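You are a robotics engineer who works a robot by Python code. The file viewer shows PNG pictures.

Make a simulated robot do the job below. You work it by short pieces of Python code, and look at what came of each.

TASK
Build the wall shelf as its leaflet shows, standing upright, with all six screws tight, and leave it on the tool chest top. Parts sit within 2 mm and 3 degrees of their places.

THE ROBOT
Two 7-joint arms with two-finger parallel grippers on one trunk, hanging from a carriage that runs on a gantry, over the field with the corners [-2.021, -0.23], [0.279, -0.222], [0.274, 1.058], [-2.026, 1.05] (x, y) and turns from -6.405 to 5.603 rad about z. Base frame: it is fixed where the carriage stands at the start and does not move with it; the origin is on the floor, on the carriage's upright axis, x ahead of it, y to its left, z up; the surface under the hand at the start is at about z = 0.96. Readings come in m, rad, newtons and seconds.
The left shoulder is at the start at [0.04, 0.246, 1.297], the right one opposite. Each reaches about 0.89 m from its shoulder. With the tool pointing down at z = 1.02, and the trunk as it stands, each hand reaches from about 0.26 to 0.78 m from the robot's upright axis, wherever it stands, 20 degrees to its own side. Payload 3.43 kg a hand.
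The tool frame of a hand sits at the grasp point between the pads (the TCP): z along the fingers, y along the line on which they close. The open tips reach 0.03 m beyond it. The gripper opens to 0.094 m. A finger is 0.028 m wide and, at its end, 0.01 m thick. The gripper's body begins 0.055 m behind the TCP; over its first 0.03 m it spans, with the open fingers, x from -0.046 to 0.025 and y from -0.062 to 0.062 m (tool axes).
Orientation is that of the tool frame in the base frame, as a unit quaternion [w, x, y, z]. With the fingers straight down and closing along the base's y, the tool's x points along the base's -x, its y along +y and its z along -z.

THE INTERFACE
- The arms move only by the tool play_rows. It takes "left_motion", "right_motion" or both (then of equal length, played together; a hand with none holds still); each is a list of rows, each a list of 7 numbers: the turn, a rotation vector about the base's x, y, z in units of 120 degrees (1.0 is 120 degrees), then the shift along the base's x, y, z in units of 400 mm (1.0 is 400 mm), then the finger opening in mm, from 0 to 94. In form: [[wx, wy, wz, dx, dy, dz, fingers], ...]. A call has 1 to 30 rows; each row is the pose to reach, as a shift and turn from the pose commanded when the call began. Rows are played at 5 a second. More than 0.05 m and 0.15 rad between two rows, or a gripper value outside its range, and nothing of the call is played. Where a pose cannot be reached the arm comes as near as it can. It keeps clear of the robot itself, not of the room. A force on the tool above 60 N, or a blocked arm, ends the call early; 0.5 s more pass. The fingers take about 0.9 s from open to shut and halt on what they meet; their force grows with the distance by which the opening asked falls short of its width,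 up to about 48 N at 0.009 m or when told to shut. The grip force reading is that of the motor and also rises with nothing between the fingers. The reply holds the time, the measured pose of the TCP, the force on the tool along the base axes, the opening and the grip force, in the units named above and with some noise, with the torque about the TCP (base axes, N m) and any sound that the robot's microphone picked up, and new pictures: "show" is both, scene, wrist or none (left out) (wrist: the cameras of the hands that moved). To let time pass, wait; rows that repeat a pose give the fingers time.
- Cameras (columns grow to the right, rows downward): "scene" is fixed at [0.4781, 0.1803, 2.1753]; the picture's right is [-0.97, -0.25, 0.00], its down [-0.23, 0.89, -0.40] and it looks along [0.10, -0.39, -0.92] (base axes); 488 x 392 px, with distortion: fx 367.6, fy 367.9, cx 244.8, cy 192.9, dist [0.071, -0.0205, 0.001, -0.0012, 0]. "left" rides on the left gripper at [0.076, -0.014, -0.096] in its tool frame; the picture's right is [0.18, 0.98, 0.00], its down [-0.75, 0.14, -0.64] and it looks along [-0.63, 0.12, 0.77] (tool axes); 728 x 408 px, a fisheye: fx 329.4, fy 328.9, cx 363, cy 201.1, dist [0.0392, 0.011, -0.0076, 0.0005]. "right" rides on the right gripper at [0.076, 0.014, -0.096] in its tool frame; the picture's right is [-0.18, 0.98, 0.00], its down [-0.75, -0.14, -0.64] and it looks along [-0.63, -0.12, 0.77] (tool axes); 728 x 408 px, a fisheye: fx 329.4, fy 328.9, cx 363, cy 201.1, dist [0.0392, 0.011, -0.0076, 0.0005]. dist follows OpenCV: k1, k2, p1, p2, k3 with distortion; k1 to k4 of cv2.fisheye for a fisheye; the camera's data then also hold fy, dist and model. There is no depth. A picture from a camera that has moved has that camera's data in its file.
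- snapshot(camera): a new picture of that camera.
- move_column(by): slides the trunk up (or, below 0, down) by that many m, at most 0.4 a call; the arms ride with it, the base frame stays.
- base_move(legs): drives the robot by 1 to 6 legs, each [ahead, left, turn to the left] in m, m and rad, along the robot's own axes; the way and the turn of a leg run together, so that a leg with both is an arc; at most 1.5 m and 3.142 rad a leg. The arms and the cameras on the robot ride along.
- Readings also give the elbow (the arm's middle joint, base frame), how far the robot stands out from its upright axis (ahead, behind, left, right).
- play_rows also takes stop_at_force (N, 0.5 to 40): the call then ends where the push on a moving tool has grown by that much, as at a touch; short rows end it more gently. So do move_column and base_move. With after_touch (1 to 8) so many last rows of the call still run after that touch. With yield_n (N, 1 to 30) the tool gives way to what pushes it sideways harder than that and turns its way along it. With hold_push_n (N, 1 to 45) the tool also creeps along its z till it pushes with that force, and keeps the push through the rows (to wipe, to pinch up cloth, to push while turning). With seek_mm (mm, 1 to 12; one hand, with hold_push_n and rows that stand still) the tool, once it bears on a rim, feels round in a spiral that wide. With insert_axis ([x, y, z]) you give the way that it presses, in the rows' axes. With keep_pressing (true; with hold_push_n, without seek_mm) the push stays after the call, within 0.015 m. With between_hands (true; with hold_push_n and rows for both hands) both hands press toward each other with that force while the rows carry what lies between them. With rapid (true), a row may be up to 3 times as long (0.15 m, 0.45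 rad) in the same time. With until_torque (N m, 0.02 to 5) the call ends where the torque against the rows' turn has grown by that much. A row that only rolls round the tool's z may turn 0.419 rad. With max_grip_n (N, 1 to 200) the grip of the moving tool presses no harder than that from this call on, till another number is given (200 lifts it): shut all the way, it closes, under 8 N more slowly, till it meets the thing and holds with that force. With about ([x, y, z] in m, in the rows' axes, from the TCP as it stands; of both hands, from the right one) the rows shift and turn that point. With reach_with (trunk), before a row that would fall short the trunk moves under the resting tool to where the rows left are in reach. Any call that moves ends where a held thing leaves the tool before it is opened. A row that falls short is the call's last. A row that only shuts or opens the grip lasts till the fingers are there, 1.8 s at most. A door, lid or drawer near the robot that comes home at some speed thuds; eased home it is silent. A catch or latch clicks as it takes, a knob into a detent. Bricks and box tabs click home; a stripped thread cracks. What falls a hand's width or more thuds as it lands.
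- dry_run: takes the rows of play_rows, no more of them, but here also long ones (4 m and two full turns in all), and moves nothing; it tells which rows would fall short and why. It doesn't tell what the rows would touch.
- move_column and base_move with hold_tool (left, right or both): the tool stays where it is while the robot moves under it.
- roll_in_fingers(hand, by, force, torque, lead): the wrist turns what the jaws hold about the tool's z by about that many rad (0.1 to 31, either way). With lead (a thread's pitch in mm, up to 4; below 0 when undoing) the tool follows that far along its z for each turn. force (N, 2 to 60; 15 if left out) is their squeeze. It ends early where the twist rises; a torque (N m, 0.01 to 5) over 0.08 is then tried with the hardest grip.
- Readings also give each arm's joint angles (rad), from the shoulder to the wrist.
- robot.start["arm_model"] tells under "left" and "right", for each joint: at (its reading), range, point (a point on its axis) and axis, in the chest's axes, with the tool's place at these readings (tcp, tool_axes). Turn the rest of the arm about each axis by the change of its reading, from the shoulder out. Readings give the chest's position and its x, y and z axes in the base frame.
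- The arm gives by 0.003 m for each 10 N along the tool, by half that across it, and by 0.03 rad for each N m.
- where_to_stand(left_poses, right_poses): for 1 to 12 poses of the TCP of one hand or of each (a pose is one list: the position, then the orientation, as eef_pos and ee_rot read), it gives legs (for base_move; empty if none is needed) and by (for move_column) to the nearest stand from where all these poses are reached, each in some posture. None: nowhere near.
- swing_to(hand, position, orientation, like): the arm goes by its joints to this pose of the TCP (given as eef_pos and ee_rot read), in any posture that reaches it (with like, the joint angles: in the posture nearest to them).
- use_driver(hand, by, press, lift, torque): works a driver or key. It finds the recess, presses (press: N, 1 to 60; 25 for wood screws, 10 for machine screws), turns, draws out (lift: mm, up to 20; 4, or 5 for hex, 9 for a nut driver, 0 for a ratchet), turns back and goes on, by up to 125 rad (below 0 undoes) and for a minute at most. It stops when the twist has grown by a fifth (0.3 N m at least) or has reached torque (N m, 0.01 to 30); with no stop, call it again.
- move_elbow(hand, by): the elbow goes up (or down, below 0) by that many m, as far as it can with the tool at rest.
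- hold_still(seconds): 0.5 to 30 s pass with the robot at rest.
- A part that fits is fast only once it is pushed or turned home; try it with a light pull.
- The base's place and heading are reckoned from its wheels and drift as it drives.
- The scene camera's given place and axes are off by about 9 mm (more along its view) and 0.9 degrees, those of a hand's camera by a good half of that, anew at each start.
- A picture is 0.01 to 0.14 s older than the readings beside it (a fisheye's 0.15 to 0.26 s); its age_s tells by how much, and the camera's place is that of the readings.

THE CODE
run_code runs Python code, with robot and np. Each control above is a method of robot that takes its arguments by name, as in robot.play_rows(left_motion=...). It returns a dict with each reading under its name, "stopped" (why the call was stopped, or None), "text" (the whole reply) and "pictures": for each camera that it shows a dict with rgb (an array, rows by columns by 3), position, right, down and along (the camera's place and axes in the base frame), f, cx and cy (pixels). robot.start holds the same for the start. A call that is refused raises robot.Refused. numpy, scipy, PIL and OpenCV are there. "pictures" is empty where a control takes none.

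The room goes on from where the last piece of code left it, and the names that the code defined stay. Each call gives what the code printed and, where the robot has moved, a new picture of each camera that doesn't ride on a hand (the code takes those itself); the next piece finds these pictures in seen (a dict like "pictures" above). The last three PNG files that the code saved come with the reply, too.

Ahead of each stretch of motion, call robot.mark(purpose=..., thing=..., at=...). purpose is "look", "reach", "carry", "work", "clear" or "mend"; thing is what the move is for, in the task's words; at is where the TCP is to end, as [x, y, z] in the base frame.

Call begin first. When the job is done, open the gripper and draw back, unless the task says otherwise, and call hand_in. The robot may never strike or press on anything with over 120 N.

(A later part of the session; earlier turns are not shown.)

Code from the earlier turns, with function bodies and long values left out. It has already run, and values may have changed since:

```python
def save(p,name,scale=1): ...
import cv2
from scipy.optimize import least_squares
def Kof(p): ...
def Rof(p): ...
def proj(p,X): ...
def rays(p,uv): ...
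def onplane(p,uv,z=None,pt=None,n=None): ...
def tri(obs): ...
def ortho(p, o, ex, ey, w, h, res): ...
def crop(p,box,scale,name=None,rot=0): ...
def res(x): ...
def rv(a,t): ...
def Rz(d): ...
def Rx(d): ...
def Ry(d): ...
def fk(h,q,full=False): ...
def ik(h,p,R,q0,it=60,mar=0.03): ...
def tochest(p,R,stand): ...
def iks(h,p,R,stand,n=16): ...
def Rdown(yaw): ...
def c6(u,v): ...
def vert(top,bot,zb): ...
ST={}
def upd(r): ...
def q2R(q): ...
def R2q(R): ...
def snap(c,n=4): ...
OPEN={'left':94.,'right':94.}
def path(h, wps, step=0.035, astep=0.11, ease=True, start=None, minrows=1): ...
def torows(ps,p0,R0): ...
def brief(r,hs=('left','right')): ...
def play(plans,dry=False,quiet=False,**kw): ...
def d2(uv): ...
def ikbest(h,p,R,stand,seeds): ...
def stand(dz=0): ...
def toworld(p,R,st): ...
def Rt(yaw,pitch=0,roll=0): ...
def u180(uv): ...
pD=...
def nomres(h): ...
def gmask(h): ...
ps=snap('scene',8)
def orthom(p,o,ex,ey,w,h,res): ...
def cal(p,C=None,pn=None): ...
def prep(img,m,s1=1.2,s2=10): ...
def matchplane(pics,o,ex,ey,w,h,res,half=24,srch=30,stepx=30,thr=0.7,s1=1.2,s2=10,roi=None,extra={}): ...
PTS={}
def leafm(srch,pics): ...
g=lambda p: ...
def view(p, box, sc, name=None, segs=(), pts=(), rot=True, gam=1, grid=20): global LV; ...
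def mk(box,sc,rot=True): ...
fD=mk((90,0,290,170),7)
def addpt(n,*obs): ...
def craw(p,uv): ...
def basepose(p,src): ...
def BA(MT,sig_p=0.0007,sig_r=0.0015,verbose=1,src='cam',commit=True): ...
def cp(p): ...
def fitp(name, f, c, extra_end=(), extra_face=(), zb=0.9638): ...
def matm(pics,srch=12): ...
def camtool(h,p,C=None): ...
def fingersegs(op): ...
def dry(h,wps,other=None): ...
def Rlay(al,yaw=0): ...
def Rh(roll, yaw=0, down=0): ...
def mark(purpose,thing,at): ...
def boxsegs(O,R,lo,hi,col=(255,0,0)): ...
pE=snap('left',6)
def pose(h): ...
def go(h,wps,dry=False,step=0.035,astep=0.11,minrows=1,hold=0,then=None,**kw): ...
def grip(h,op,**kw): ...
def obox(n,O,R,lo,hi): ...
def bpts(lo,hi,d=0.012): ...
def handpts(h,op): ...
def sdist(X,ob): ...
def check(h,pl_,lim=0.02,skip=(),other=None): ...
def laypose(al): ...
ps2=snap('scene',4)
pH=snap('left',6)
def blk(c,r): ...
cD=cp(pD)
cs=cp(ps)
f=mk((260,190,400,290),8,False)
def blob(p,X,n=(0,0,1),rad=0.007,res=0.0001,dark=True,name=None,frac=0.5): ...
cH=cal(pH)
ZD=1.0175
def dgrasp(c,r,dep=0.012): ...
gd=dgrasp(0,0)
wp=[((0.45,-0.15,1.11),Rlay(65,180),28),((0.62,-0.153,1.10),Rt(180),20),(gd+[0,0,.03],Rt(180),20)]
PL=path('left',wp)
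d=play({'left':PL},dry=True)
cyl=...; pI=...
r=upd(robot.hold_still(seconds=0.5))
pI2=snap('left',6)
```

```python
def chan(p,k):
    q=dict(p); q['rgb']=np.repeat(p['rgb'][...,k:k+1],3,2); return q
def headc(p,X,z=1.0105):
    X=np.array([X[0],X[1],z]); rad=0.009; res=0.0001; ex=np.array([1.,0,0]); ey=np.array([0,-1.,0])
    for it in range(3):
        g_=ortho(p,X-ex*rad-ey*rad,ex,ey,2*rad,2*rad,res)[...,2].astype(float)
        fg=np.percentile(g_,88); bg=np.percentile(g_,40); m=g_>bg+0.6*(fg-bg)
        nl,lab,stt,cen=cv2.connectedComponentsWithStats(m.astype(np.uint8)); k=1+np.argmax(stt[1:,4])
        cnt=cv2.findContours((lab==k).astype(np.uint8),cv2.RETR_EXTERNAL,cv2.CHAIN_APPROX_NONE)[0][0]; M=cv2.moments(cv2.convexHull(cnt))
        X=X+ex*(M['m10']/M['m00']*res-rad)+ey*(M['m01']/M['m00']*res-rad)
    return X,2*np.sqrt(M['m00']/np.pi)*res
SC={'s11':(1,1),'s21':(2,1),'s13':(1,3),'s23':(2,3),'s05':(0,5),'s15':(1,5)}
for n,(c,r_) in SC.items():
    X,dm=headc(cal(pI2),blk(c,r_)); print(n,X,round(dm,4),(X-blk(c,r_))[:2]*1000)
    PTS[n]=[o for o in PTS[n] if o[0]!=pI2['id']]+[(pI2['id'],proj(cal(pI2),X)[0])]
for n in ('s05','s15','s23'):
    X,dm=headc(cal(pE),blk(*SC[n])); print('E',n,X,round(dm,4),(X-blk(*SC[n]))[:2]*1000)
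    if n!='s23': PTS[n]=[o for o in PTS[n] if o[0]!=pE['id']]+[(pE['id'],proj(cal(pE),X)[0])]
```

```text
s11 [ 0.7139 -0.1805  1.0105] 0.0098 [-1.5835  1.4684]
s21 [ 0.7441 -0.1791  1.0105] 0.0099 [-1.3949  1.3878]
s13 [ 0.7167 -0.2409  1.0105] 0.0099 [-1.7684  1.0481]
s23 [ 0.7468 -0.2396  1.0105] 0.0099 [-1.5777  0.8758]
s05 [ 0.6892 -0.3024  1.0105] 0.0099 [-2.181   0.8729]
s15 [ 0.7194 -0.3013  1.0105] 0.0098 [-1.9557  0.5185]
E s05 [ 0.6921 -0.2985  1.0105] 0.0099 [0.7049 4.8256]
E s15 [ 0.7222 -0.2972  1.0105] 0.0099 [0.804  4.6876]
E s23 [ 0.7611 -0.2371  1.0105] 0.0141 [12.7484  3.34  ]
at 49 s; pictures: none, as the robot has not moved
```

```python
def fitblock(p,names=SC,z=None):
    uv=np.array([proj(p,headc(p,blk(*SC[n]))[0])[0] for n in names]); cr=np.array([SC[n] for n in names])
    def f(x): return (proj(p,np.c_[x[:2]+(np.c_[(cr[:,0]-1)*.03,-(cr[:,1]-1)*.03])@Rz(x[2])[:2,:2].T,np.full(len(cr),x[3])])-uv).ravel()
    o=least_squares(f,[.714,-.1805,2.8,1.011]); print(o.x,np.round(o.fun,2)); return o.x
BK=fitblock(cal(pI2))
def blk(c,r): return np.array([BK[0],BK[1],0])+Rz(BK[2])@np.array([(c-1)*.03,-(r-1)*.03,0])
view(cal(pI2),(320,0,600,200),5,'a.png',segs=sum([cyl(blk(c,r_),1.004,1.018) for c,r_ in[(0,0),(1,0),(0,1),(2,0),(0,2),(0,4),(1,4),(1,2),(2,2),(0,3)]],[]))
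```

```text
[ 0.7142 -0.1803  2.5939  1.0115] [-0.    0.01  0.06 -0.03  0.    0.03 -0.1  -0.05  0.16  0.07 -0.12  0.  ]
at 49 s; pictures: a.png
```

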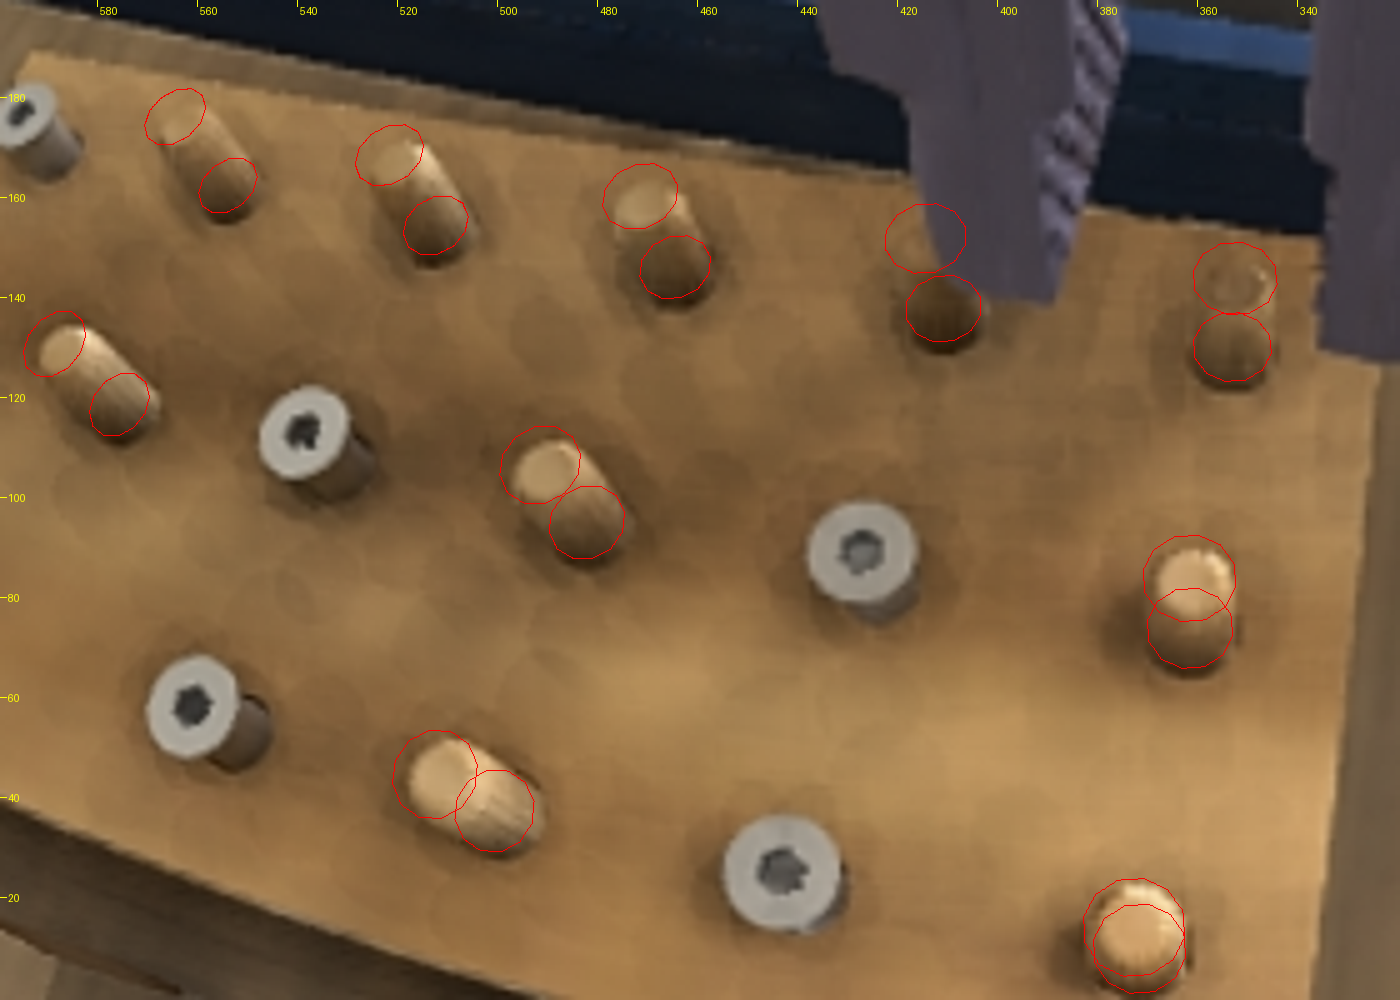

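```python
ZD=1.018
def settle(h,n=6,t=0.5):
    r=upd(robot.hold_still(seconds=t)); p=snap(h,n); p['settled']=True; return p
gd=dgrasp(0,0)
mark('reach','dowel',gd)
r=go('left',[(gd,Rt(180),18)],step=0.015,hold=1,then=0)
tg,Rg=pose('left'); print(tg-gd)
HO=[np.array([0.3354,-0.2508,0.973]),np.array([0.3369,-0.1934,0.973])]
if 0.006<r['left_opening']<0.0095:
    hv=HO[0]+[0,0,.048+.02]
    mark('carry','dowel',hv)
    PL=path('left',[(gd+[0,0,.03],None,0)],step=0.015,ease=False)
    PL+=path('left',[((0.62,-0.17,1.075),None,0),(hv+[0.04,0,.02],None,0),(hv,None,0)],start=PL[-1][:2])
    r=play({'left':PL})
    pJ=settle('left'); tp,tR=pose('left'); print(tp-hv)
    view(cal(pJ),(0,0,728,408),2,'a.png')
    view(cal(pJ),(310,80,410,200),10,'b.png',segs=cyl(tp,tp[2]-.048,tp[2]-.018)+cyl(HO[0],.973,.973,col=(0,255,0)))
```

```text
t=49.9 stopped=None
 left p=[0.6815, -0.1517, 1.0363] q=[-0.003, 1.0, 0.002, -0.001] F=[0.2, -0.6, 0.0] T=[-0.04, 0.0, 0.0] open=0.0061 gf=47.7 j=[-0.08, -0.05, 0.55, 1.67, -0.31, -1.58, -1.82]
 left_mean force: [0.37, -0.01, -0.03]
 right_mean force: [-0.17, 0.1, -0.16]
 left joints allow a turn about the tool's z of: [2.094, -6.283]
[-0.0001 -0.0005  0.001 ]
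t=53.2 stopped=None
 left p=[0.3324, -0.2506, 1.0408] q=[-0.003, 1.0, 0.002, -0.001] F=[0.5, -0.3, 0.2] T=[-0.04, -0.02, -0.01] open=0.0061 gf=48.2 j=[0.17, -0.07, -0.39, 1.37, -0.12, -1.56, -1.06]
 left joints allow a turn about the tool's z of: [4.363, -1.745]
[-0.0014  0.0009  0.0007]
at 54 s; pictures: scene, a.png, b.png
```

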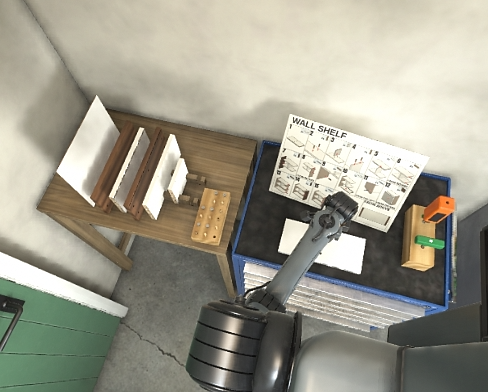

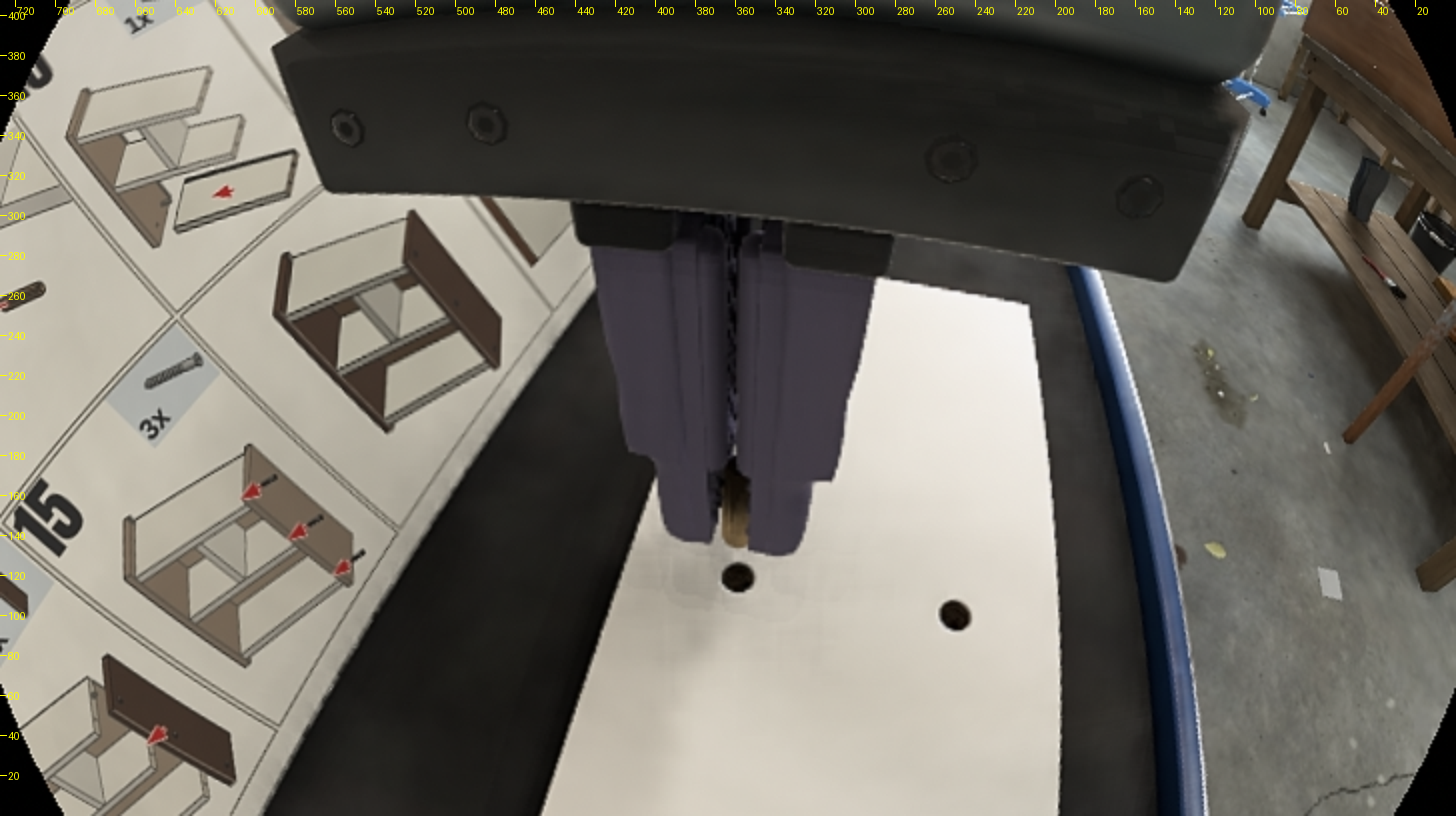

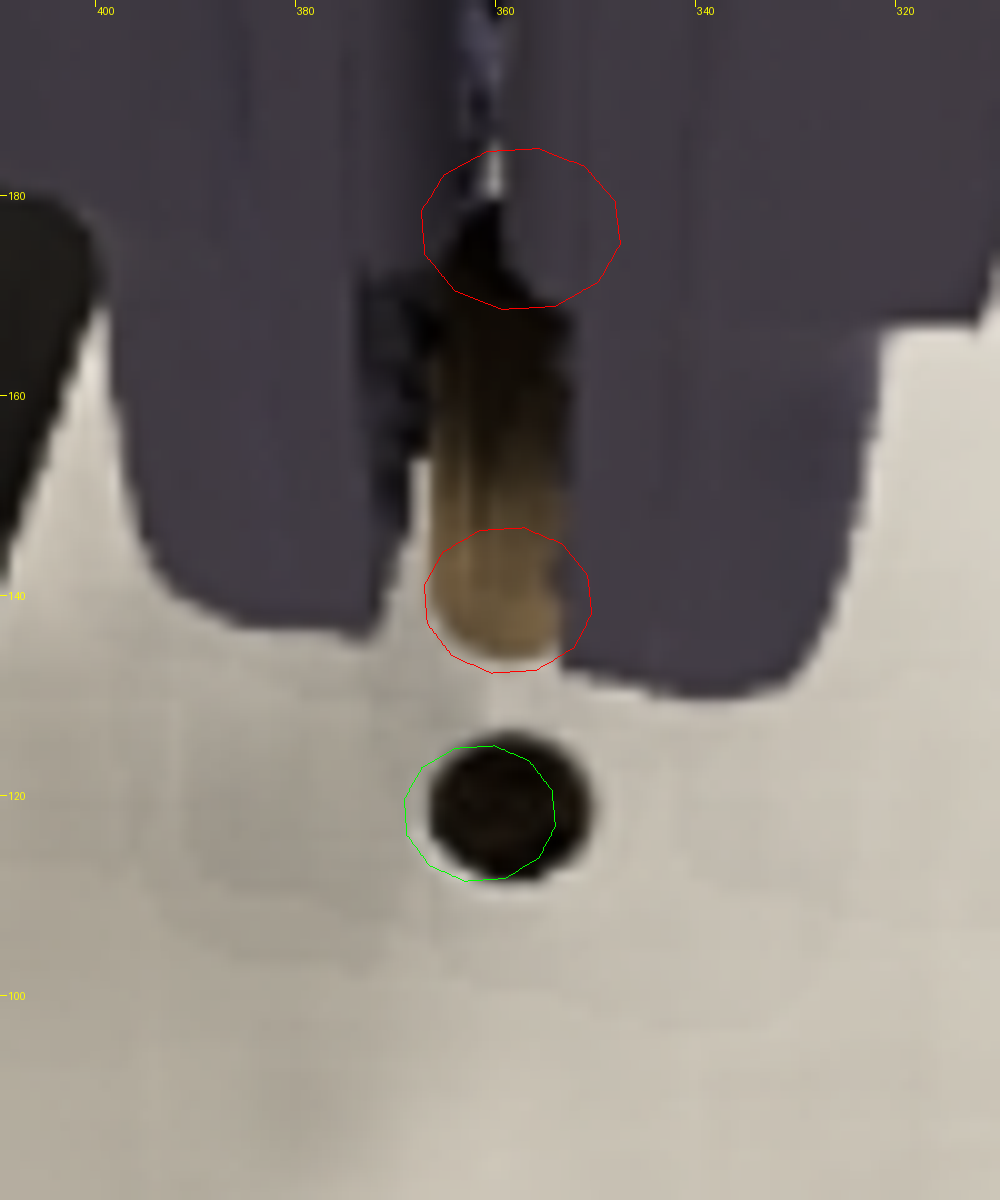

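```python
cJ=cal(pJ); HO=[]
for X in [(0.3354,-0.2495,.973),(0.3369,-0.192,.973)]:
    X,dm=blob(cJ,X); HO.append(X); print(X,dm)
print(np.linalg.norm(HO[0]-HO[1]))
def still(h,n,**kw):
    r=upd(robot.play_rows(**{h+'_motion':[[0,0,0,0,0,0,float(OPEN[h])]]*n},**kw)); brief(r,[h]); return r
mark('work','dowel',HO[0]+[0,0,.037])
r=go('left',[(HO[0]+[0,0,.048+.003],Rt(180),0)],step=0.009,hold=1)
t0_=pose('left')[0]; print(t0_-HO[0])
r=still('left',5,hold_push_n=30,seek_mm=3)
t1_=pose('left')[0]; print(t1_-HO[0])
pK=snap('left'); view(cal(pK),(310,100,410,220),10,'b.png',segs=cyl(HO[0],.973,.973,col=(0,255,0)))
```

```text
[ 0.3348 -0.2493  0.973 ] 0.008500373177909337
[ 0.3365 -0.1915  0.973 ] 0.008481629223064205
0.05783046783758303
t=54.4 stopped=None
 left p=[0.3344, -0.2515, 1.0231] q=[0.002, 1.0, 0.001, 0.001] F=[1.0, 0.5, -0.4] T=[0.01, 0.02, -0.01] open=0.0061 gf=48.0 j=[0.17, -0.06, -0.4, 1.32, -0.11, -1.5, -1.05]
 left joints allow a turn about the tool's z of: [4.363, -1.396]
[ 0.0011 -0.0004  0.0498]
t=71.6 stopped=None
 left p=[0.3322, -0.2529, 1.0146] q=[0.002, 1.0, -0.01, 0.0] F=[0.8, -1.4, 9.5] T=[0.02, -0.1, 0.06] open=0.0061 gf=47.9 j=[0.18, -0.06, -0.41, 1.28, -0.15, -1.46, -1.04]
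 left_mean force: [0.06, 0.31, 7.65]
 right_mean force: [-0.03, 0.04, 0.0]
 left joints allow a turn about the tool's z of: [4.363, -1.396]
 the left tool went since the first touch: [-0.0021, -0.0016, -0.0038]
[-0.0012 -0.0028  0.039 ]
at 72 s; pictures: scene, b.png
```

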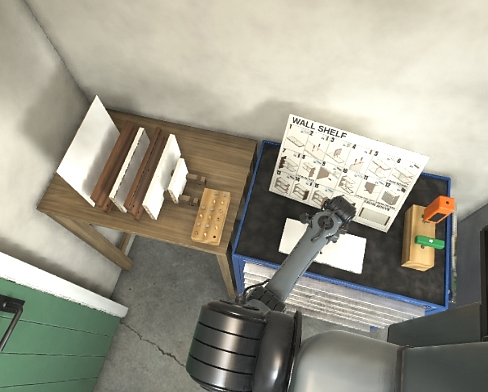

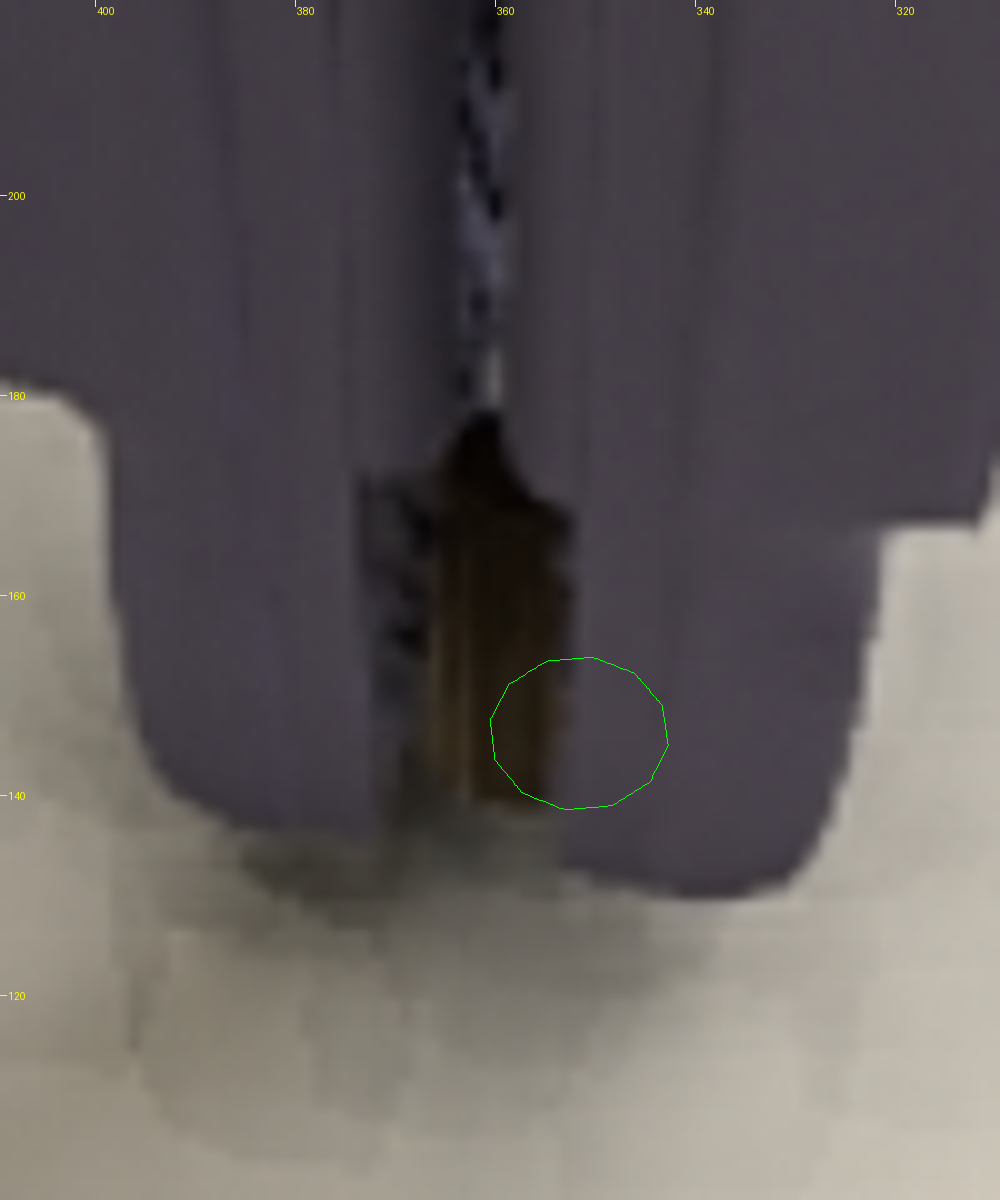

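```python
print(blob(cal(pK),HO[1]+[0,-.002,0]))
r=still('left',8,hold_push_n=30)
t1_=pose('left')[0]; print(t1_-HO[0]); print(r['text'][-400:])
pK=snap('left'); view(cal(pK),(310,100,410,220),10,'b.png',segs=cyl(HO[0],.973,.973,col=(0,255,0)))
```

```text
(array([ 0.3367, -0.195 ,  0.973 ]), np.float64(0.00839941683533895))
t=73.4 stopped=None
 left p=[0.3324, -0.2528, 1.0099] q=[0.002, 1.0, 0.0, 0.002] F=[3.5, 5.2, 28.3] T=[0.17, -0.14, 0.03] open=0.0061 gf=48.4 j=[0.19, -0.06, -0.42, 1.26, -0.14, -1.45, -1.02]
 left_mean force: [2.69, 5.12, 26.36]
 right_mean force: [0.05, 0.05, 0.26]
 left joints allow a turn about the tool's z of: [4.363, -1.222]
[-0.0022 -0.0016  0.0362]
.546, 0.508, 1.876, -1.251, 0.894, 2.421]
right_elbow: [-0.1551, 0.0579, 1.8696]
left joints allow a turn about the tool's z of: [4.363, -1.222]
trunk travel left (down, up): [-0.75, 0.031]
robot x, y, heading: [0.2696, 0.1988, -1.561]
stands out: [0.506, 0.094, 0.307, 0.506]
chest position: [0.2684, 0.2001, 1.597]
chest axes: [[0.0082, -1.0, 0.0006], [1.0, 0.0082, 0.0006], [-0.0006, 0.0006, 1.0]]
at 73 s; pictures: scene, b.png
```

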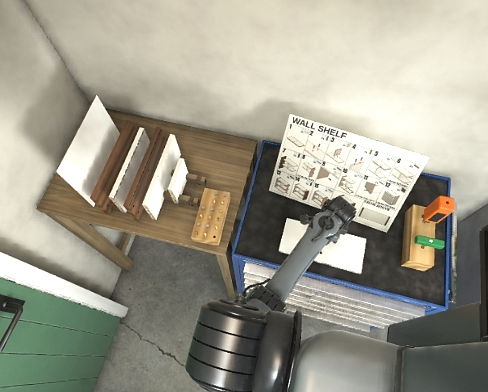

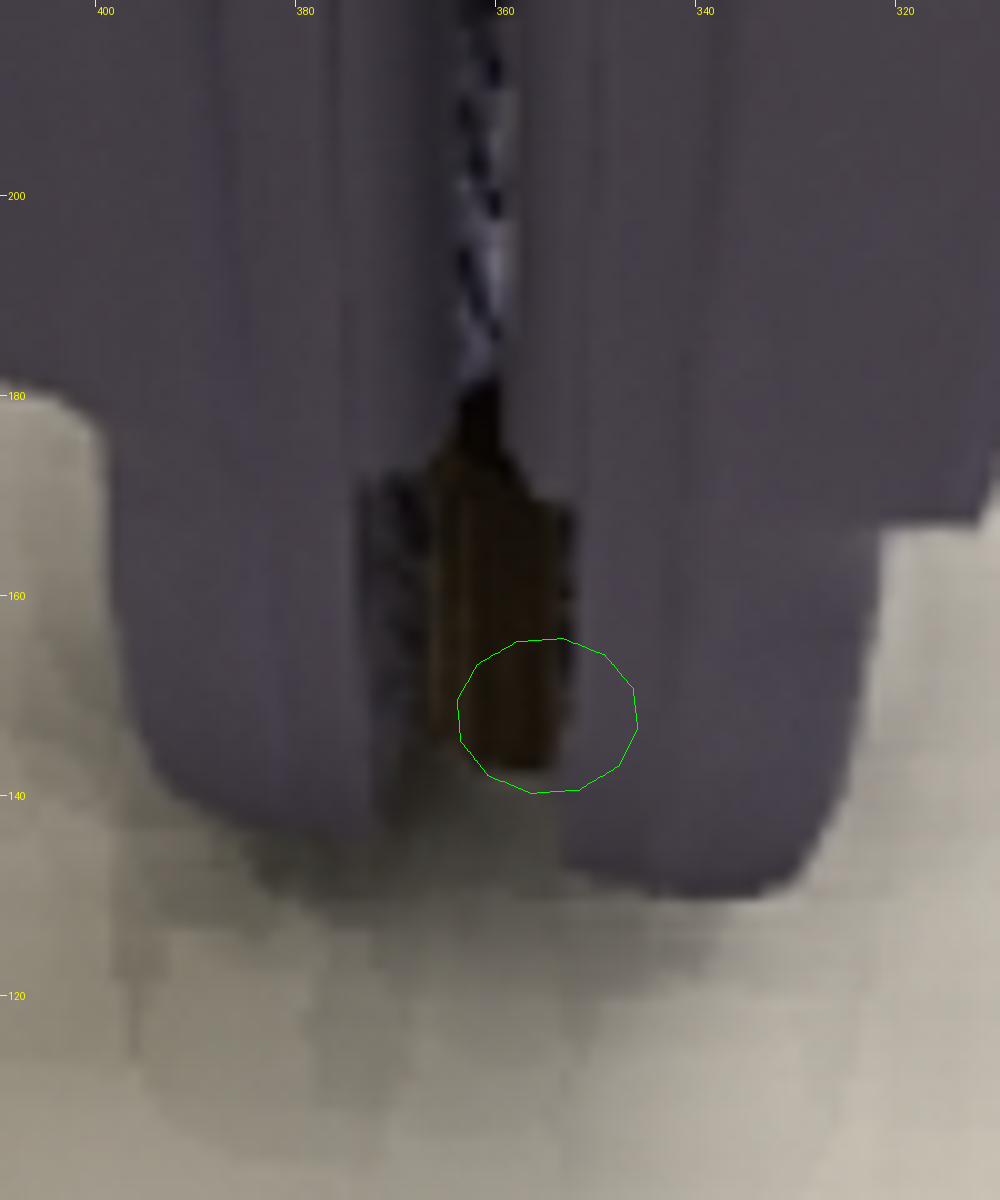

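```python
r=upd(robot.hold_still(seconds=0.5)); brief(r,['left']); print(pose('left')[0]-HO[0])
```

```text
t=73.9 stopped=None
 left p=[0.3322, -0.2523, 1.0079] q=[0.002, 1.0, 0.0, 0.001] F=[2.8, 4.5, 24.4] T=[0.17, -0.08, 0.01] open=0.0061 gf=48.3 j=[0.19, -0.06, -0.42, 1.25, -0.14, -1.45, -1.03]
 left_mean force: [2.65, 5.04, 25.48]
 right_mean force: [0.12, 0.34, -0.24]
[-0.0006 -0.0024  0.0343]
at 74 s; pictures: scene
```

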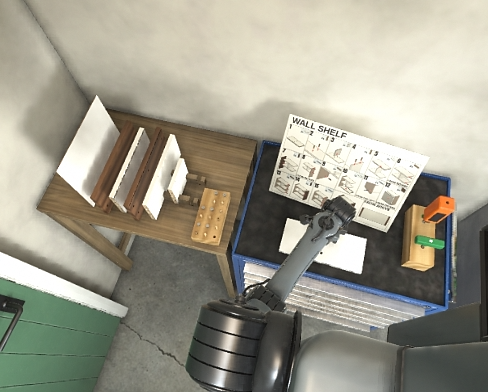

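```python
def rel(h,rows,**kw):
    # rows: (dx,dy,dz in mm, opening)
    r=upd(robot.play_rows(**{h+'_motion':[[0,0,0,a[0]/400,a[1]/400,a[2]/400,float(a[3])] for a in rows]},**kw)); OPEN[h]=rows[-1][3]; brief(r,[h]); return r
mark('clear','dowel',HO[0]+[0,0,.08])
r=rel('left',[(0,0,6.5,0),(0,0,6.5,20),(0,0,20,20),(0,0,45,20)])
pK=settle('left'); cK=cal(pK)
X1,dm=blob(cK,HO[1]+[0,-.003,0]); print(X1,dm)
X0=X1+(HO[0]-HO[1])
view(cK,(230,60,430,200),7,'b.png',segs=cyl(X0,.973,.992,col=(0,255,0)))
```

```text
t=75.5 stopped=None
 left p=[0.3318, -0.2528, 1.0426] q=[0.003, 1.0, 0.0, 0.001] F=[-1.0, 0.9, -0.5] T=[-0.01, -0.01, 0.02] open=0.0202 gf=0.0 j=[0.17, -0.06, -0.4, 1.38, -0.15, -1.56, -1.02]
 left joints allow a turn about the tool's z of: [4.363, -2.094]
[ 0.3343 -0.1949  0.973 ] 0.008348099573021343
at 76 s; pictures: scene, b.png
```

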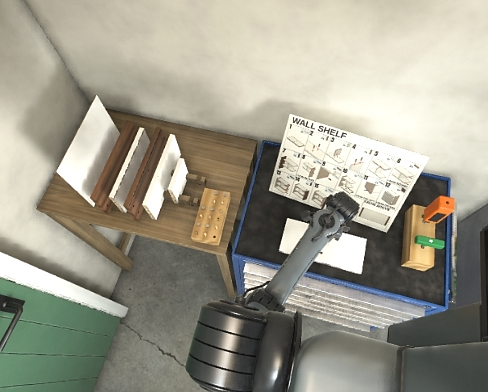

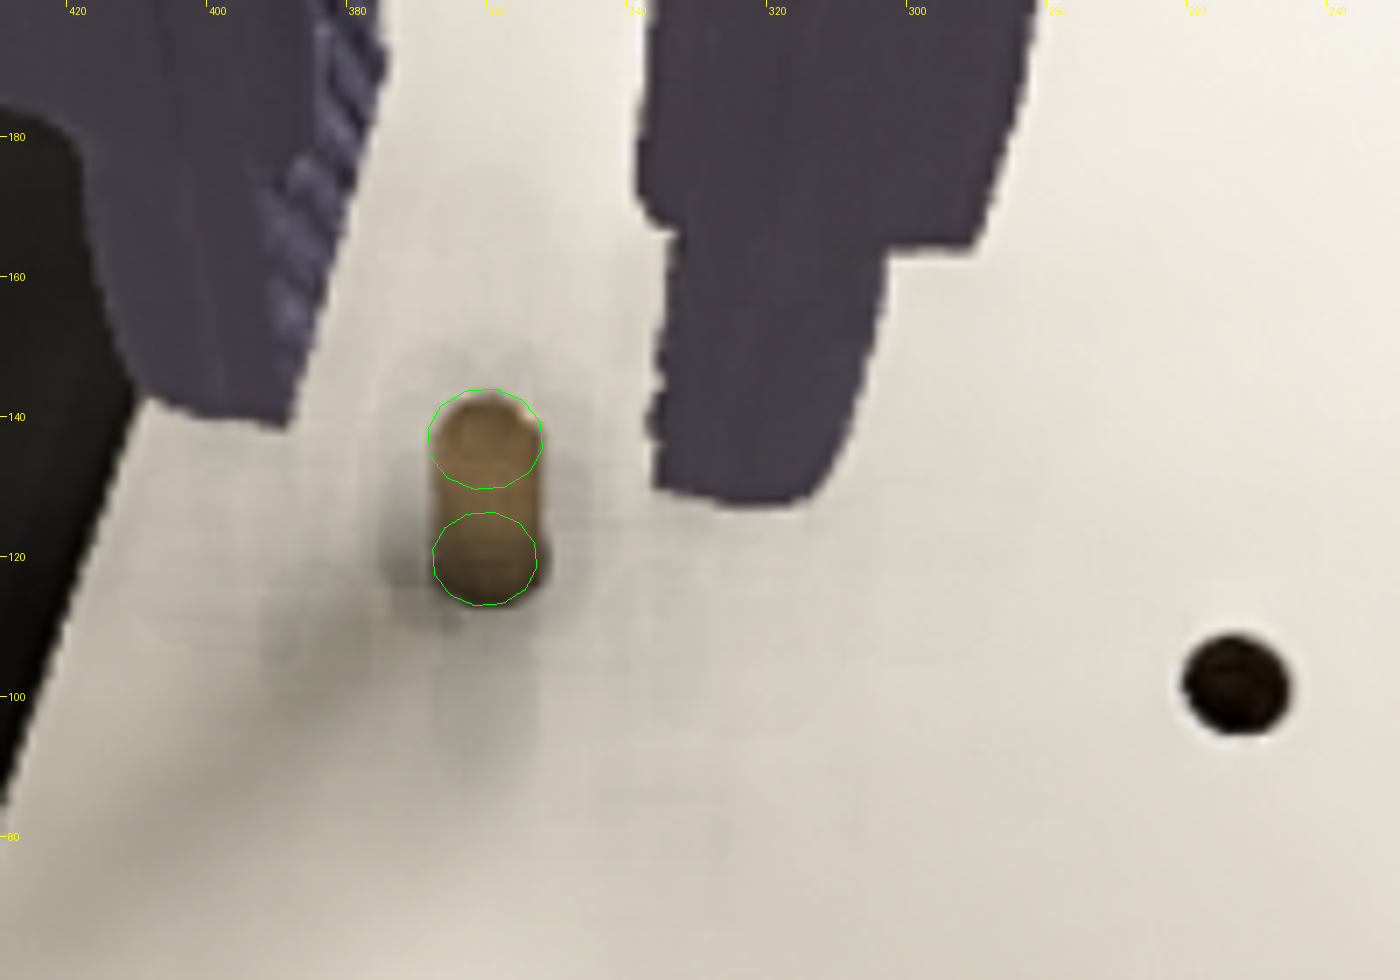

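```python
def fetch_dowel(c,r_,via,hv,dep=0.012,yaw=180,via2=None,step=0.04):
    gd=dgrasp(c,r_,dep); R=Rt(yaw)
    mark('reach','dowel',gd)
    PL=path('left',[(v[0],v[1],20) for v in via]+[(gd+[0,0,.028],R,20)],step=step,astep=0.13)
    PL+=[(gd+[0,0,.012],R,20),(gd,R,20),(gd,R,20),(gd,R,0)]
    d=play({'left':PL},dry=True)
    if 'short' in d['text']: return None
    r=play({'left':PL})
    print('grasp err',(pose('left')[0]-gd)*1000)
    if r['stopped'] or not 0.005<r['left_opening']<0.0095: return None
    mark('carry','dowel',hv)
    tp,tR=pose('left')
    PL=[(tp+[0,0,.012],tR,0),(tp+[0,0,.03],tR,0)]
    PL+=path('left',[(v[0],v[1],0) for v in (via2 if via2 is not None else via[::-1])]+[(hv,R,0)],start=PL[-1][:2],step=step,astep=0.13)
    r=play({'left':PL})
    return settle('left')
def tipview(p,zt,X=None,name='b.png'):
    tp,tR=pose('left'); c=cal(p); T=tp+tR@np.array([0,0,zt])
    S=cyl(T,T[2],T[2]+.001,rad=.003)[:12]+cyl(T,T[2]+.001,T[2]+.001)[:12]
    if X is not None: S+=cyl(X,X[2],X[2],rad=.00425,col=(0,255,0))[:12]
    view(c,(315,85,405,185),10,name,segs=S)
HO=[X0,X1]
hv=HO[1]+[0,0,.068]
p=fetch_dowel(0,1,[((0.38,-0.20,1.06),Rt(180)),((0.62,-0.185,1.07),Rt(180))],hv)
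if p is not None:
    X,dm=blob(cal(p),HO[1]); print(X,dm,(X-pose('left')[0])*1000); tipview(p,0.048,X)
```

```text
dry(15 rows): every row is in reach
t=79.7 stopped=None
 left p=[0.6833, -0.1786, 1.0374] q=[-0.003, 1.0, 0.001, -0.001] F=[0.5, -0.5, 0.2] T=[0.01, 0.02, 0.01] open=0.0061 gf=47.4 j=[-0.01, -0.01, 0.54, 1.58, -0.43, -1.57, -1.68]
 left_mean force: [-0.09, -0.27, 0.38]
 right_mean force: [0.27, 0.25, -0.16]
 left joints allow a turn about the tool's z of: [2.269, -6.283]
grasp err [ 0.6557  2.2079 -0.0256]
t=83.1 stopped=None
 left p=[0.3334, -0.1972, 1.0419] q=[0.002, 1.0, 0.0, 0.003] F=[-0.4, -0.9, -0.1] T=[-0.03, -0.02, -0.03] open=0.0061 gf=48.1 j=[0.03, -0.01, -0.44, 1.55, -0.23, -1.58, -0.91]
 left joints allow a turn about the tool's z of: [3.316, -3.142]
[ 0.3346 -0.1948  0.973 ] 0.008448538860528087 [ -0.1059   1.9041 -69.4291]
at 84 s; pictures: scene, b.png
```

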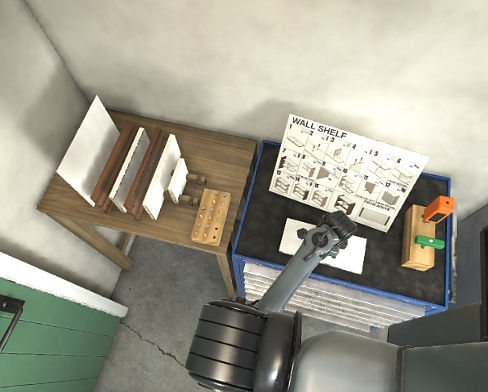

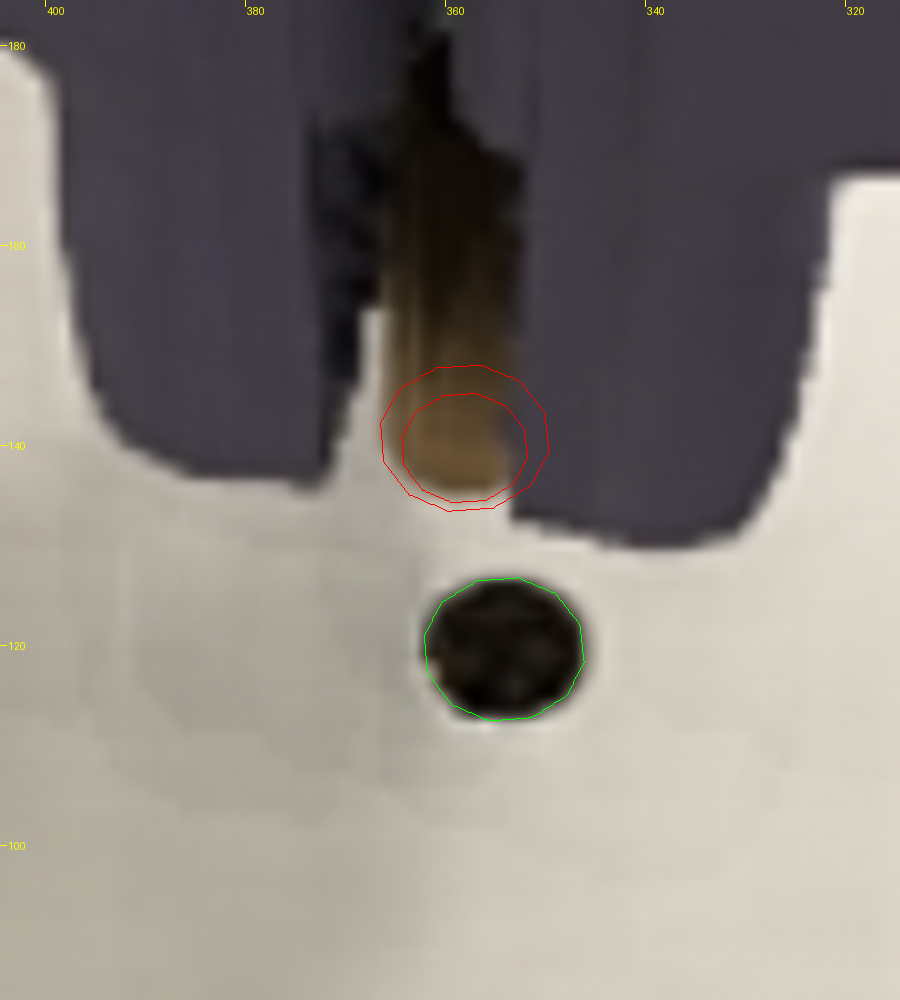

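```python
def push_dowel(X,xt,zt,dmax,F=20,yaw=180,stepmm=2.5):
    R=Rt(yaw); off=R@np.array([xt,0,zt]); a=X-off
    mark('work','dowel',a-[0,0,dmax/1000])
    tp,tR=pose('left')
    h0=tp[2]-a[2]
    PL=[(a+[0,0,max(.004,h0*.55)],R,0),(a+[0,0,.004],R,0),(a+[0,0,.002],R,0)]
    n=int(np.ceil((dmax+F/2.5+2)/stepmm)); PL+=[(a-[0,0,(k*stepmm+.5)/1000],R,0) for k in range(n)]
    r=play({'left':PL},stop_at_force=F)
    t=pose('left')[0]; print('offset from nominal touch (mm): cam',(t-a)*1000,'read',(np.array(r['left_eef_pos'])-a)*1000)
    return r
r=push_dowel(X,-0.0006,0.048,12)
p=snap('left'); tipview(p,0.048,X)
```

```text
t=86.8 stopped=stopped in row 12 (left hand): the force on the tool changed by as much as was asked; the commanded pose now lies on the row's line, as far along as the tool got
 left p=[0.3329, -0.1957, 1.0101] q=[-0.001, 1.0, 0.001, 0.002] F=[-0.1, 1.3, 4.9] T=[0.04, 0.11, -0.04] open=0.0061 gf=48.3 j=[0.04, -0.0, -0.46, 1.45, -0.22, -1.49, -0.9]
 left joints allow a turn about the tool's z of: [4.363, -2.269]
 stopped in row 12 (left hand): the force on the tool changed by as much as was asked; the commanded pose now lies on the row's line, as far along as the tool got
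offset from nominal touch (mm): cam [ -1.8007  -0.189  -12.146 ] read [ -2.3247  -0.8705 -10.9   ]
at 87 s; pictures: scene, b.png
```

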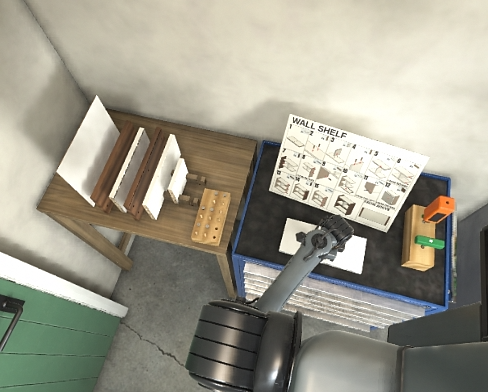

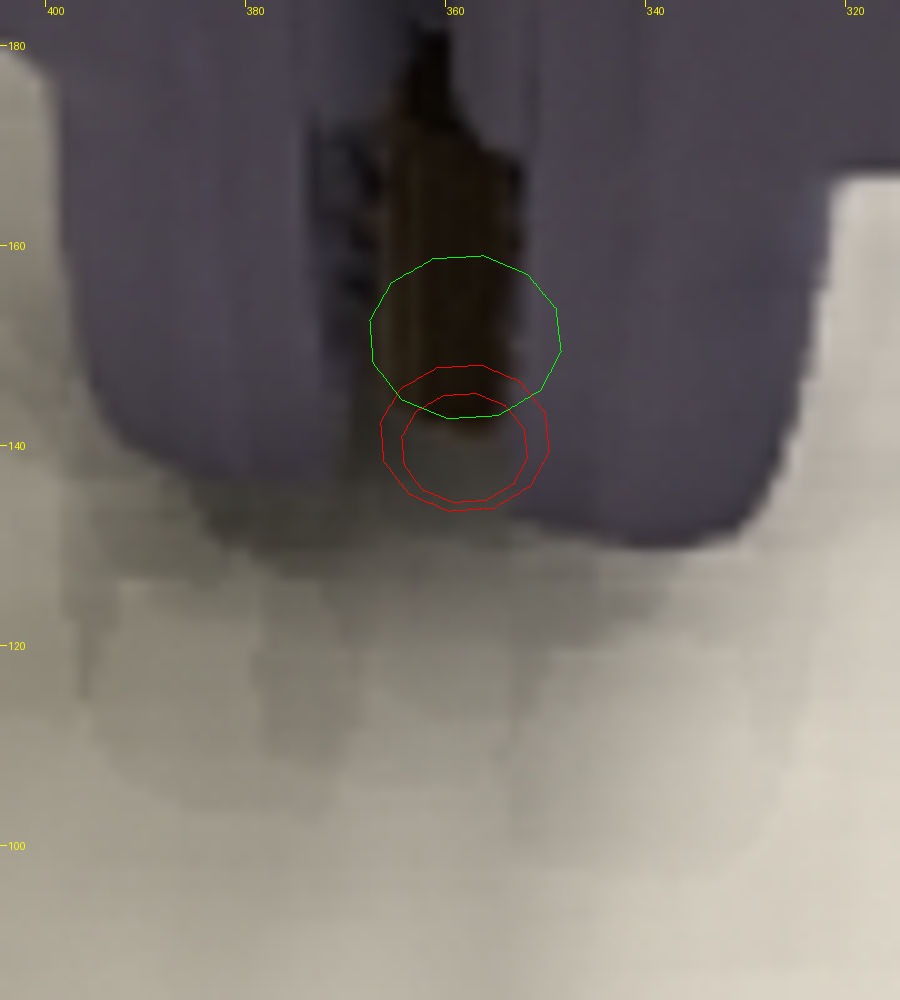

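```python
mark('clear','dowel',X+[0,0,.1])
r=rel('left',[(0,0,1.5,0),(0,0,1.5,24),(0,0,20,24),(15,0,45,24),(45,-5,70,26),(70,-10,85,28)])
pL=settle('left'); cL=cal(pL)
view(cL,(0,0,728,408),2,'a.png',segs=boxsegs((HO[0]+HO[1])/2,Rz(-1.7),(-.132,-.0585,-.015),(.132,.0585,0)))
view(cL,(230,100,430,260),7,'b.png',segs=cyl(HO[0],.973,.992,col=(0,255,0))+cyl(HO[1],.973,.992,col=(0,255,0)))
```

```text
t=89.0 stopped=None
 left p=[0.4041, -0.204, 1.0948] q=[0.002, 1.0, 0.001, 0.0] F=[0.8, -0.3, 0.0] T=[0.01, 0.02, 0.0] open=0.0279 gf=0.1 j=[-0.04, -0.04, -0.2, 1.75, -0.32, -1.73, -1.07]
 left joints allow a turn about the tool's z of: [1.745, -5.236]
at 90 s; pictures: scene, a.png, b.png
```

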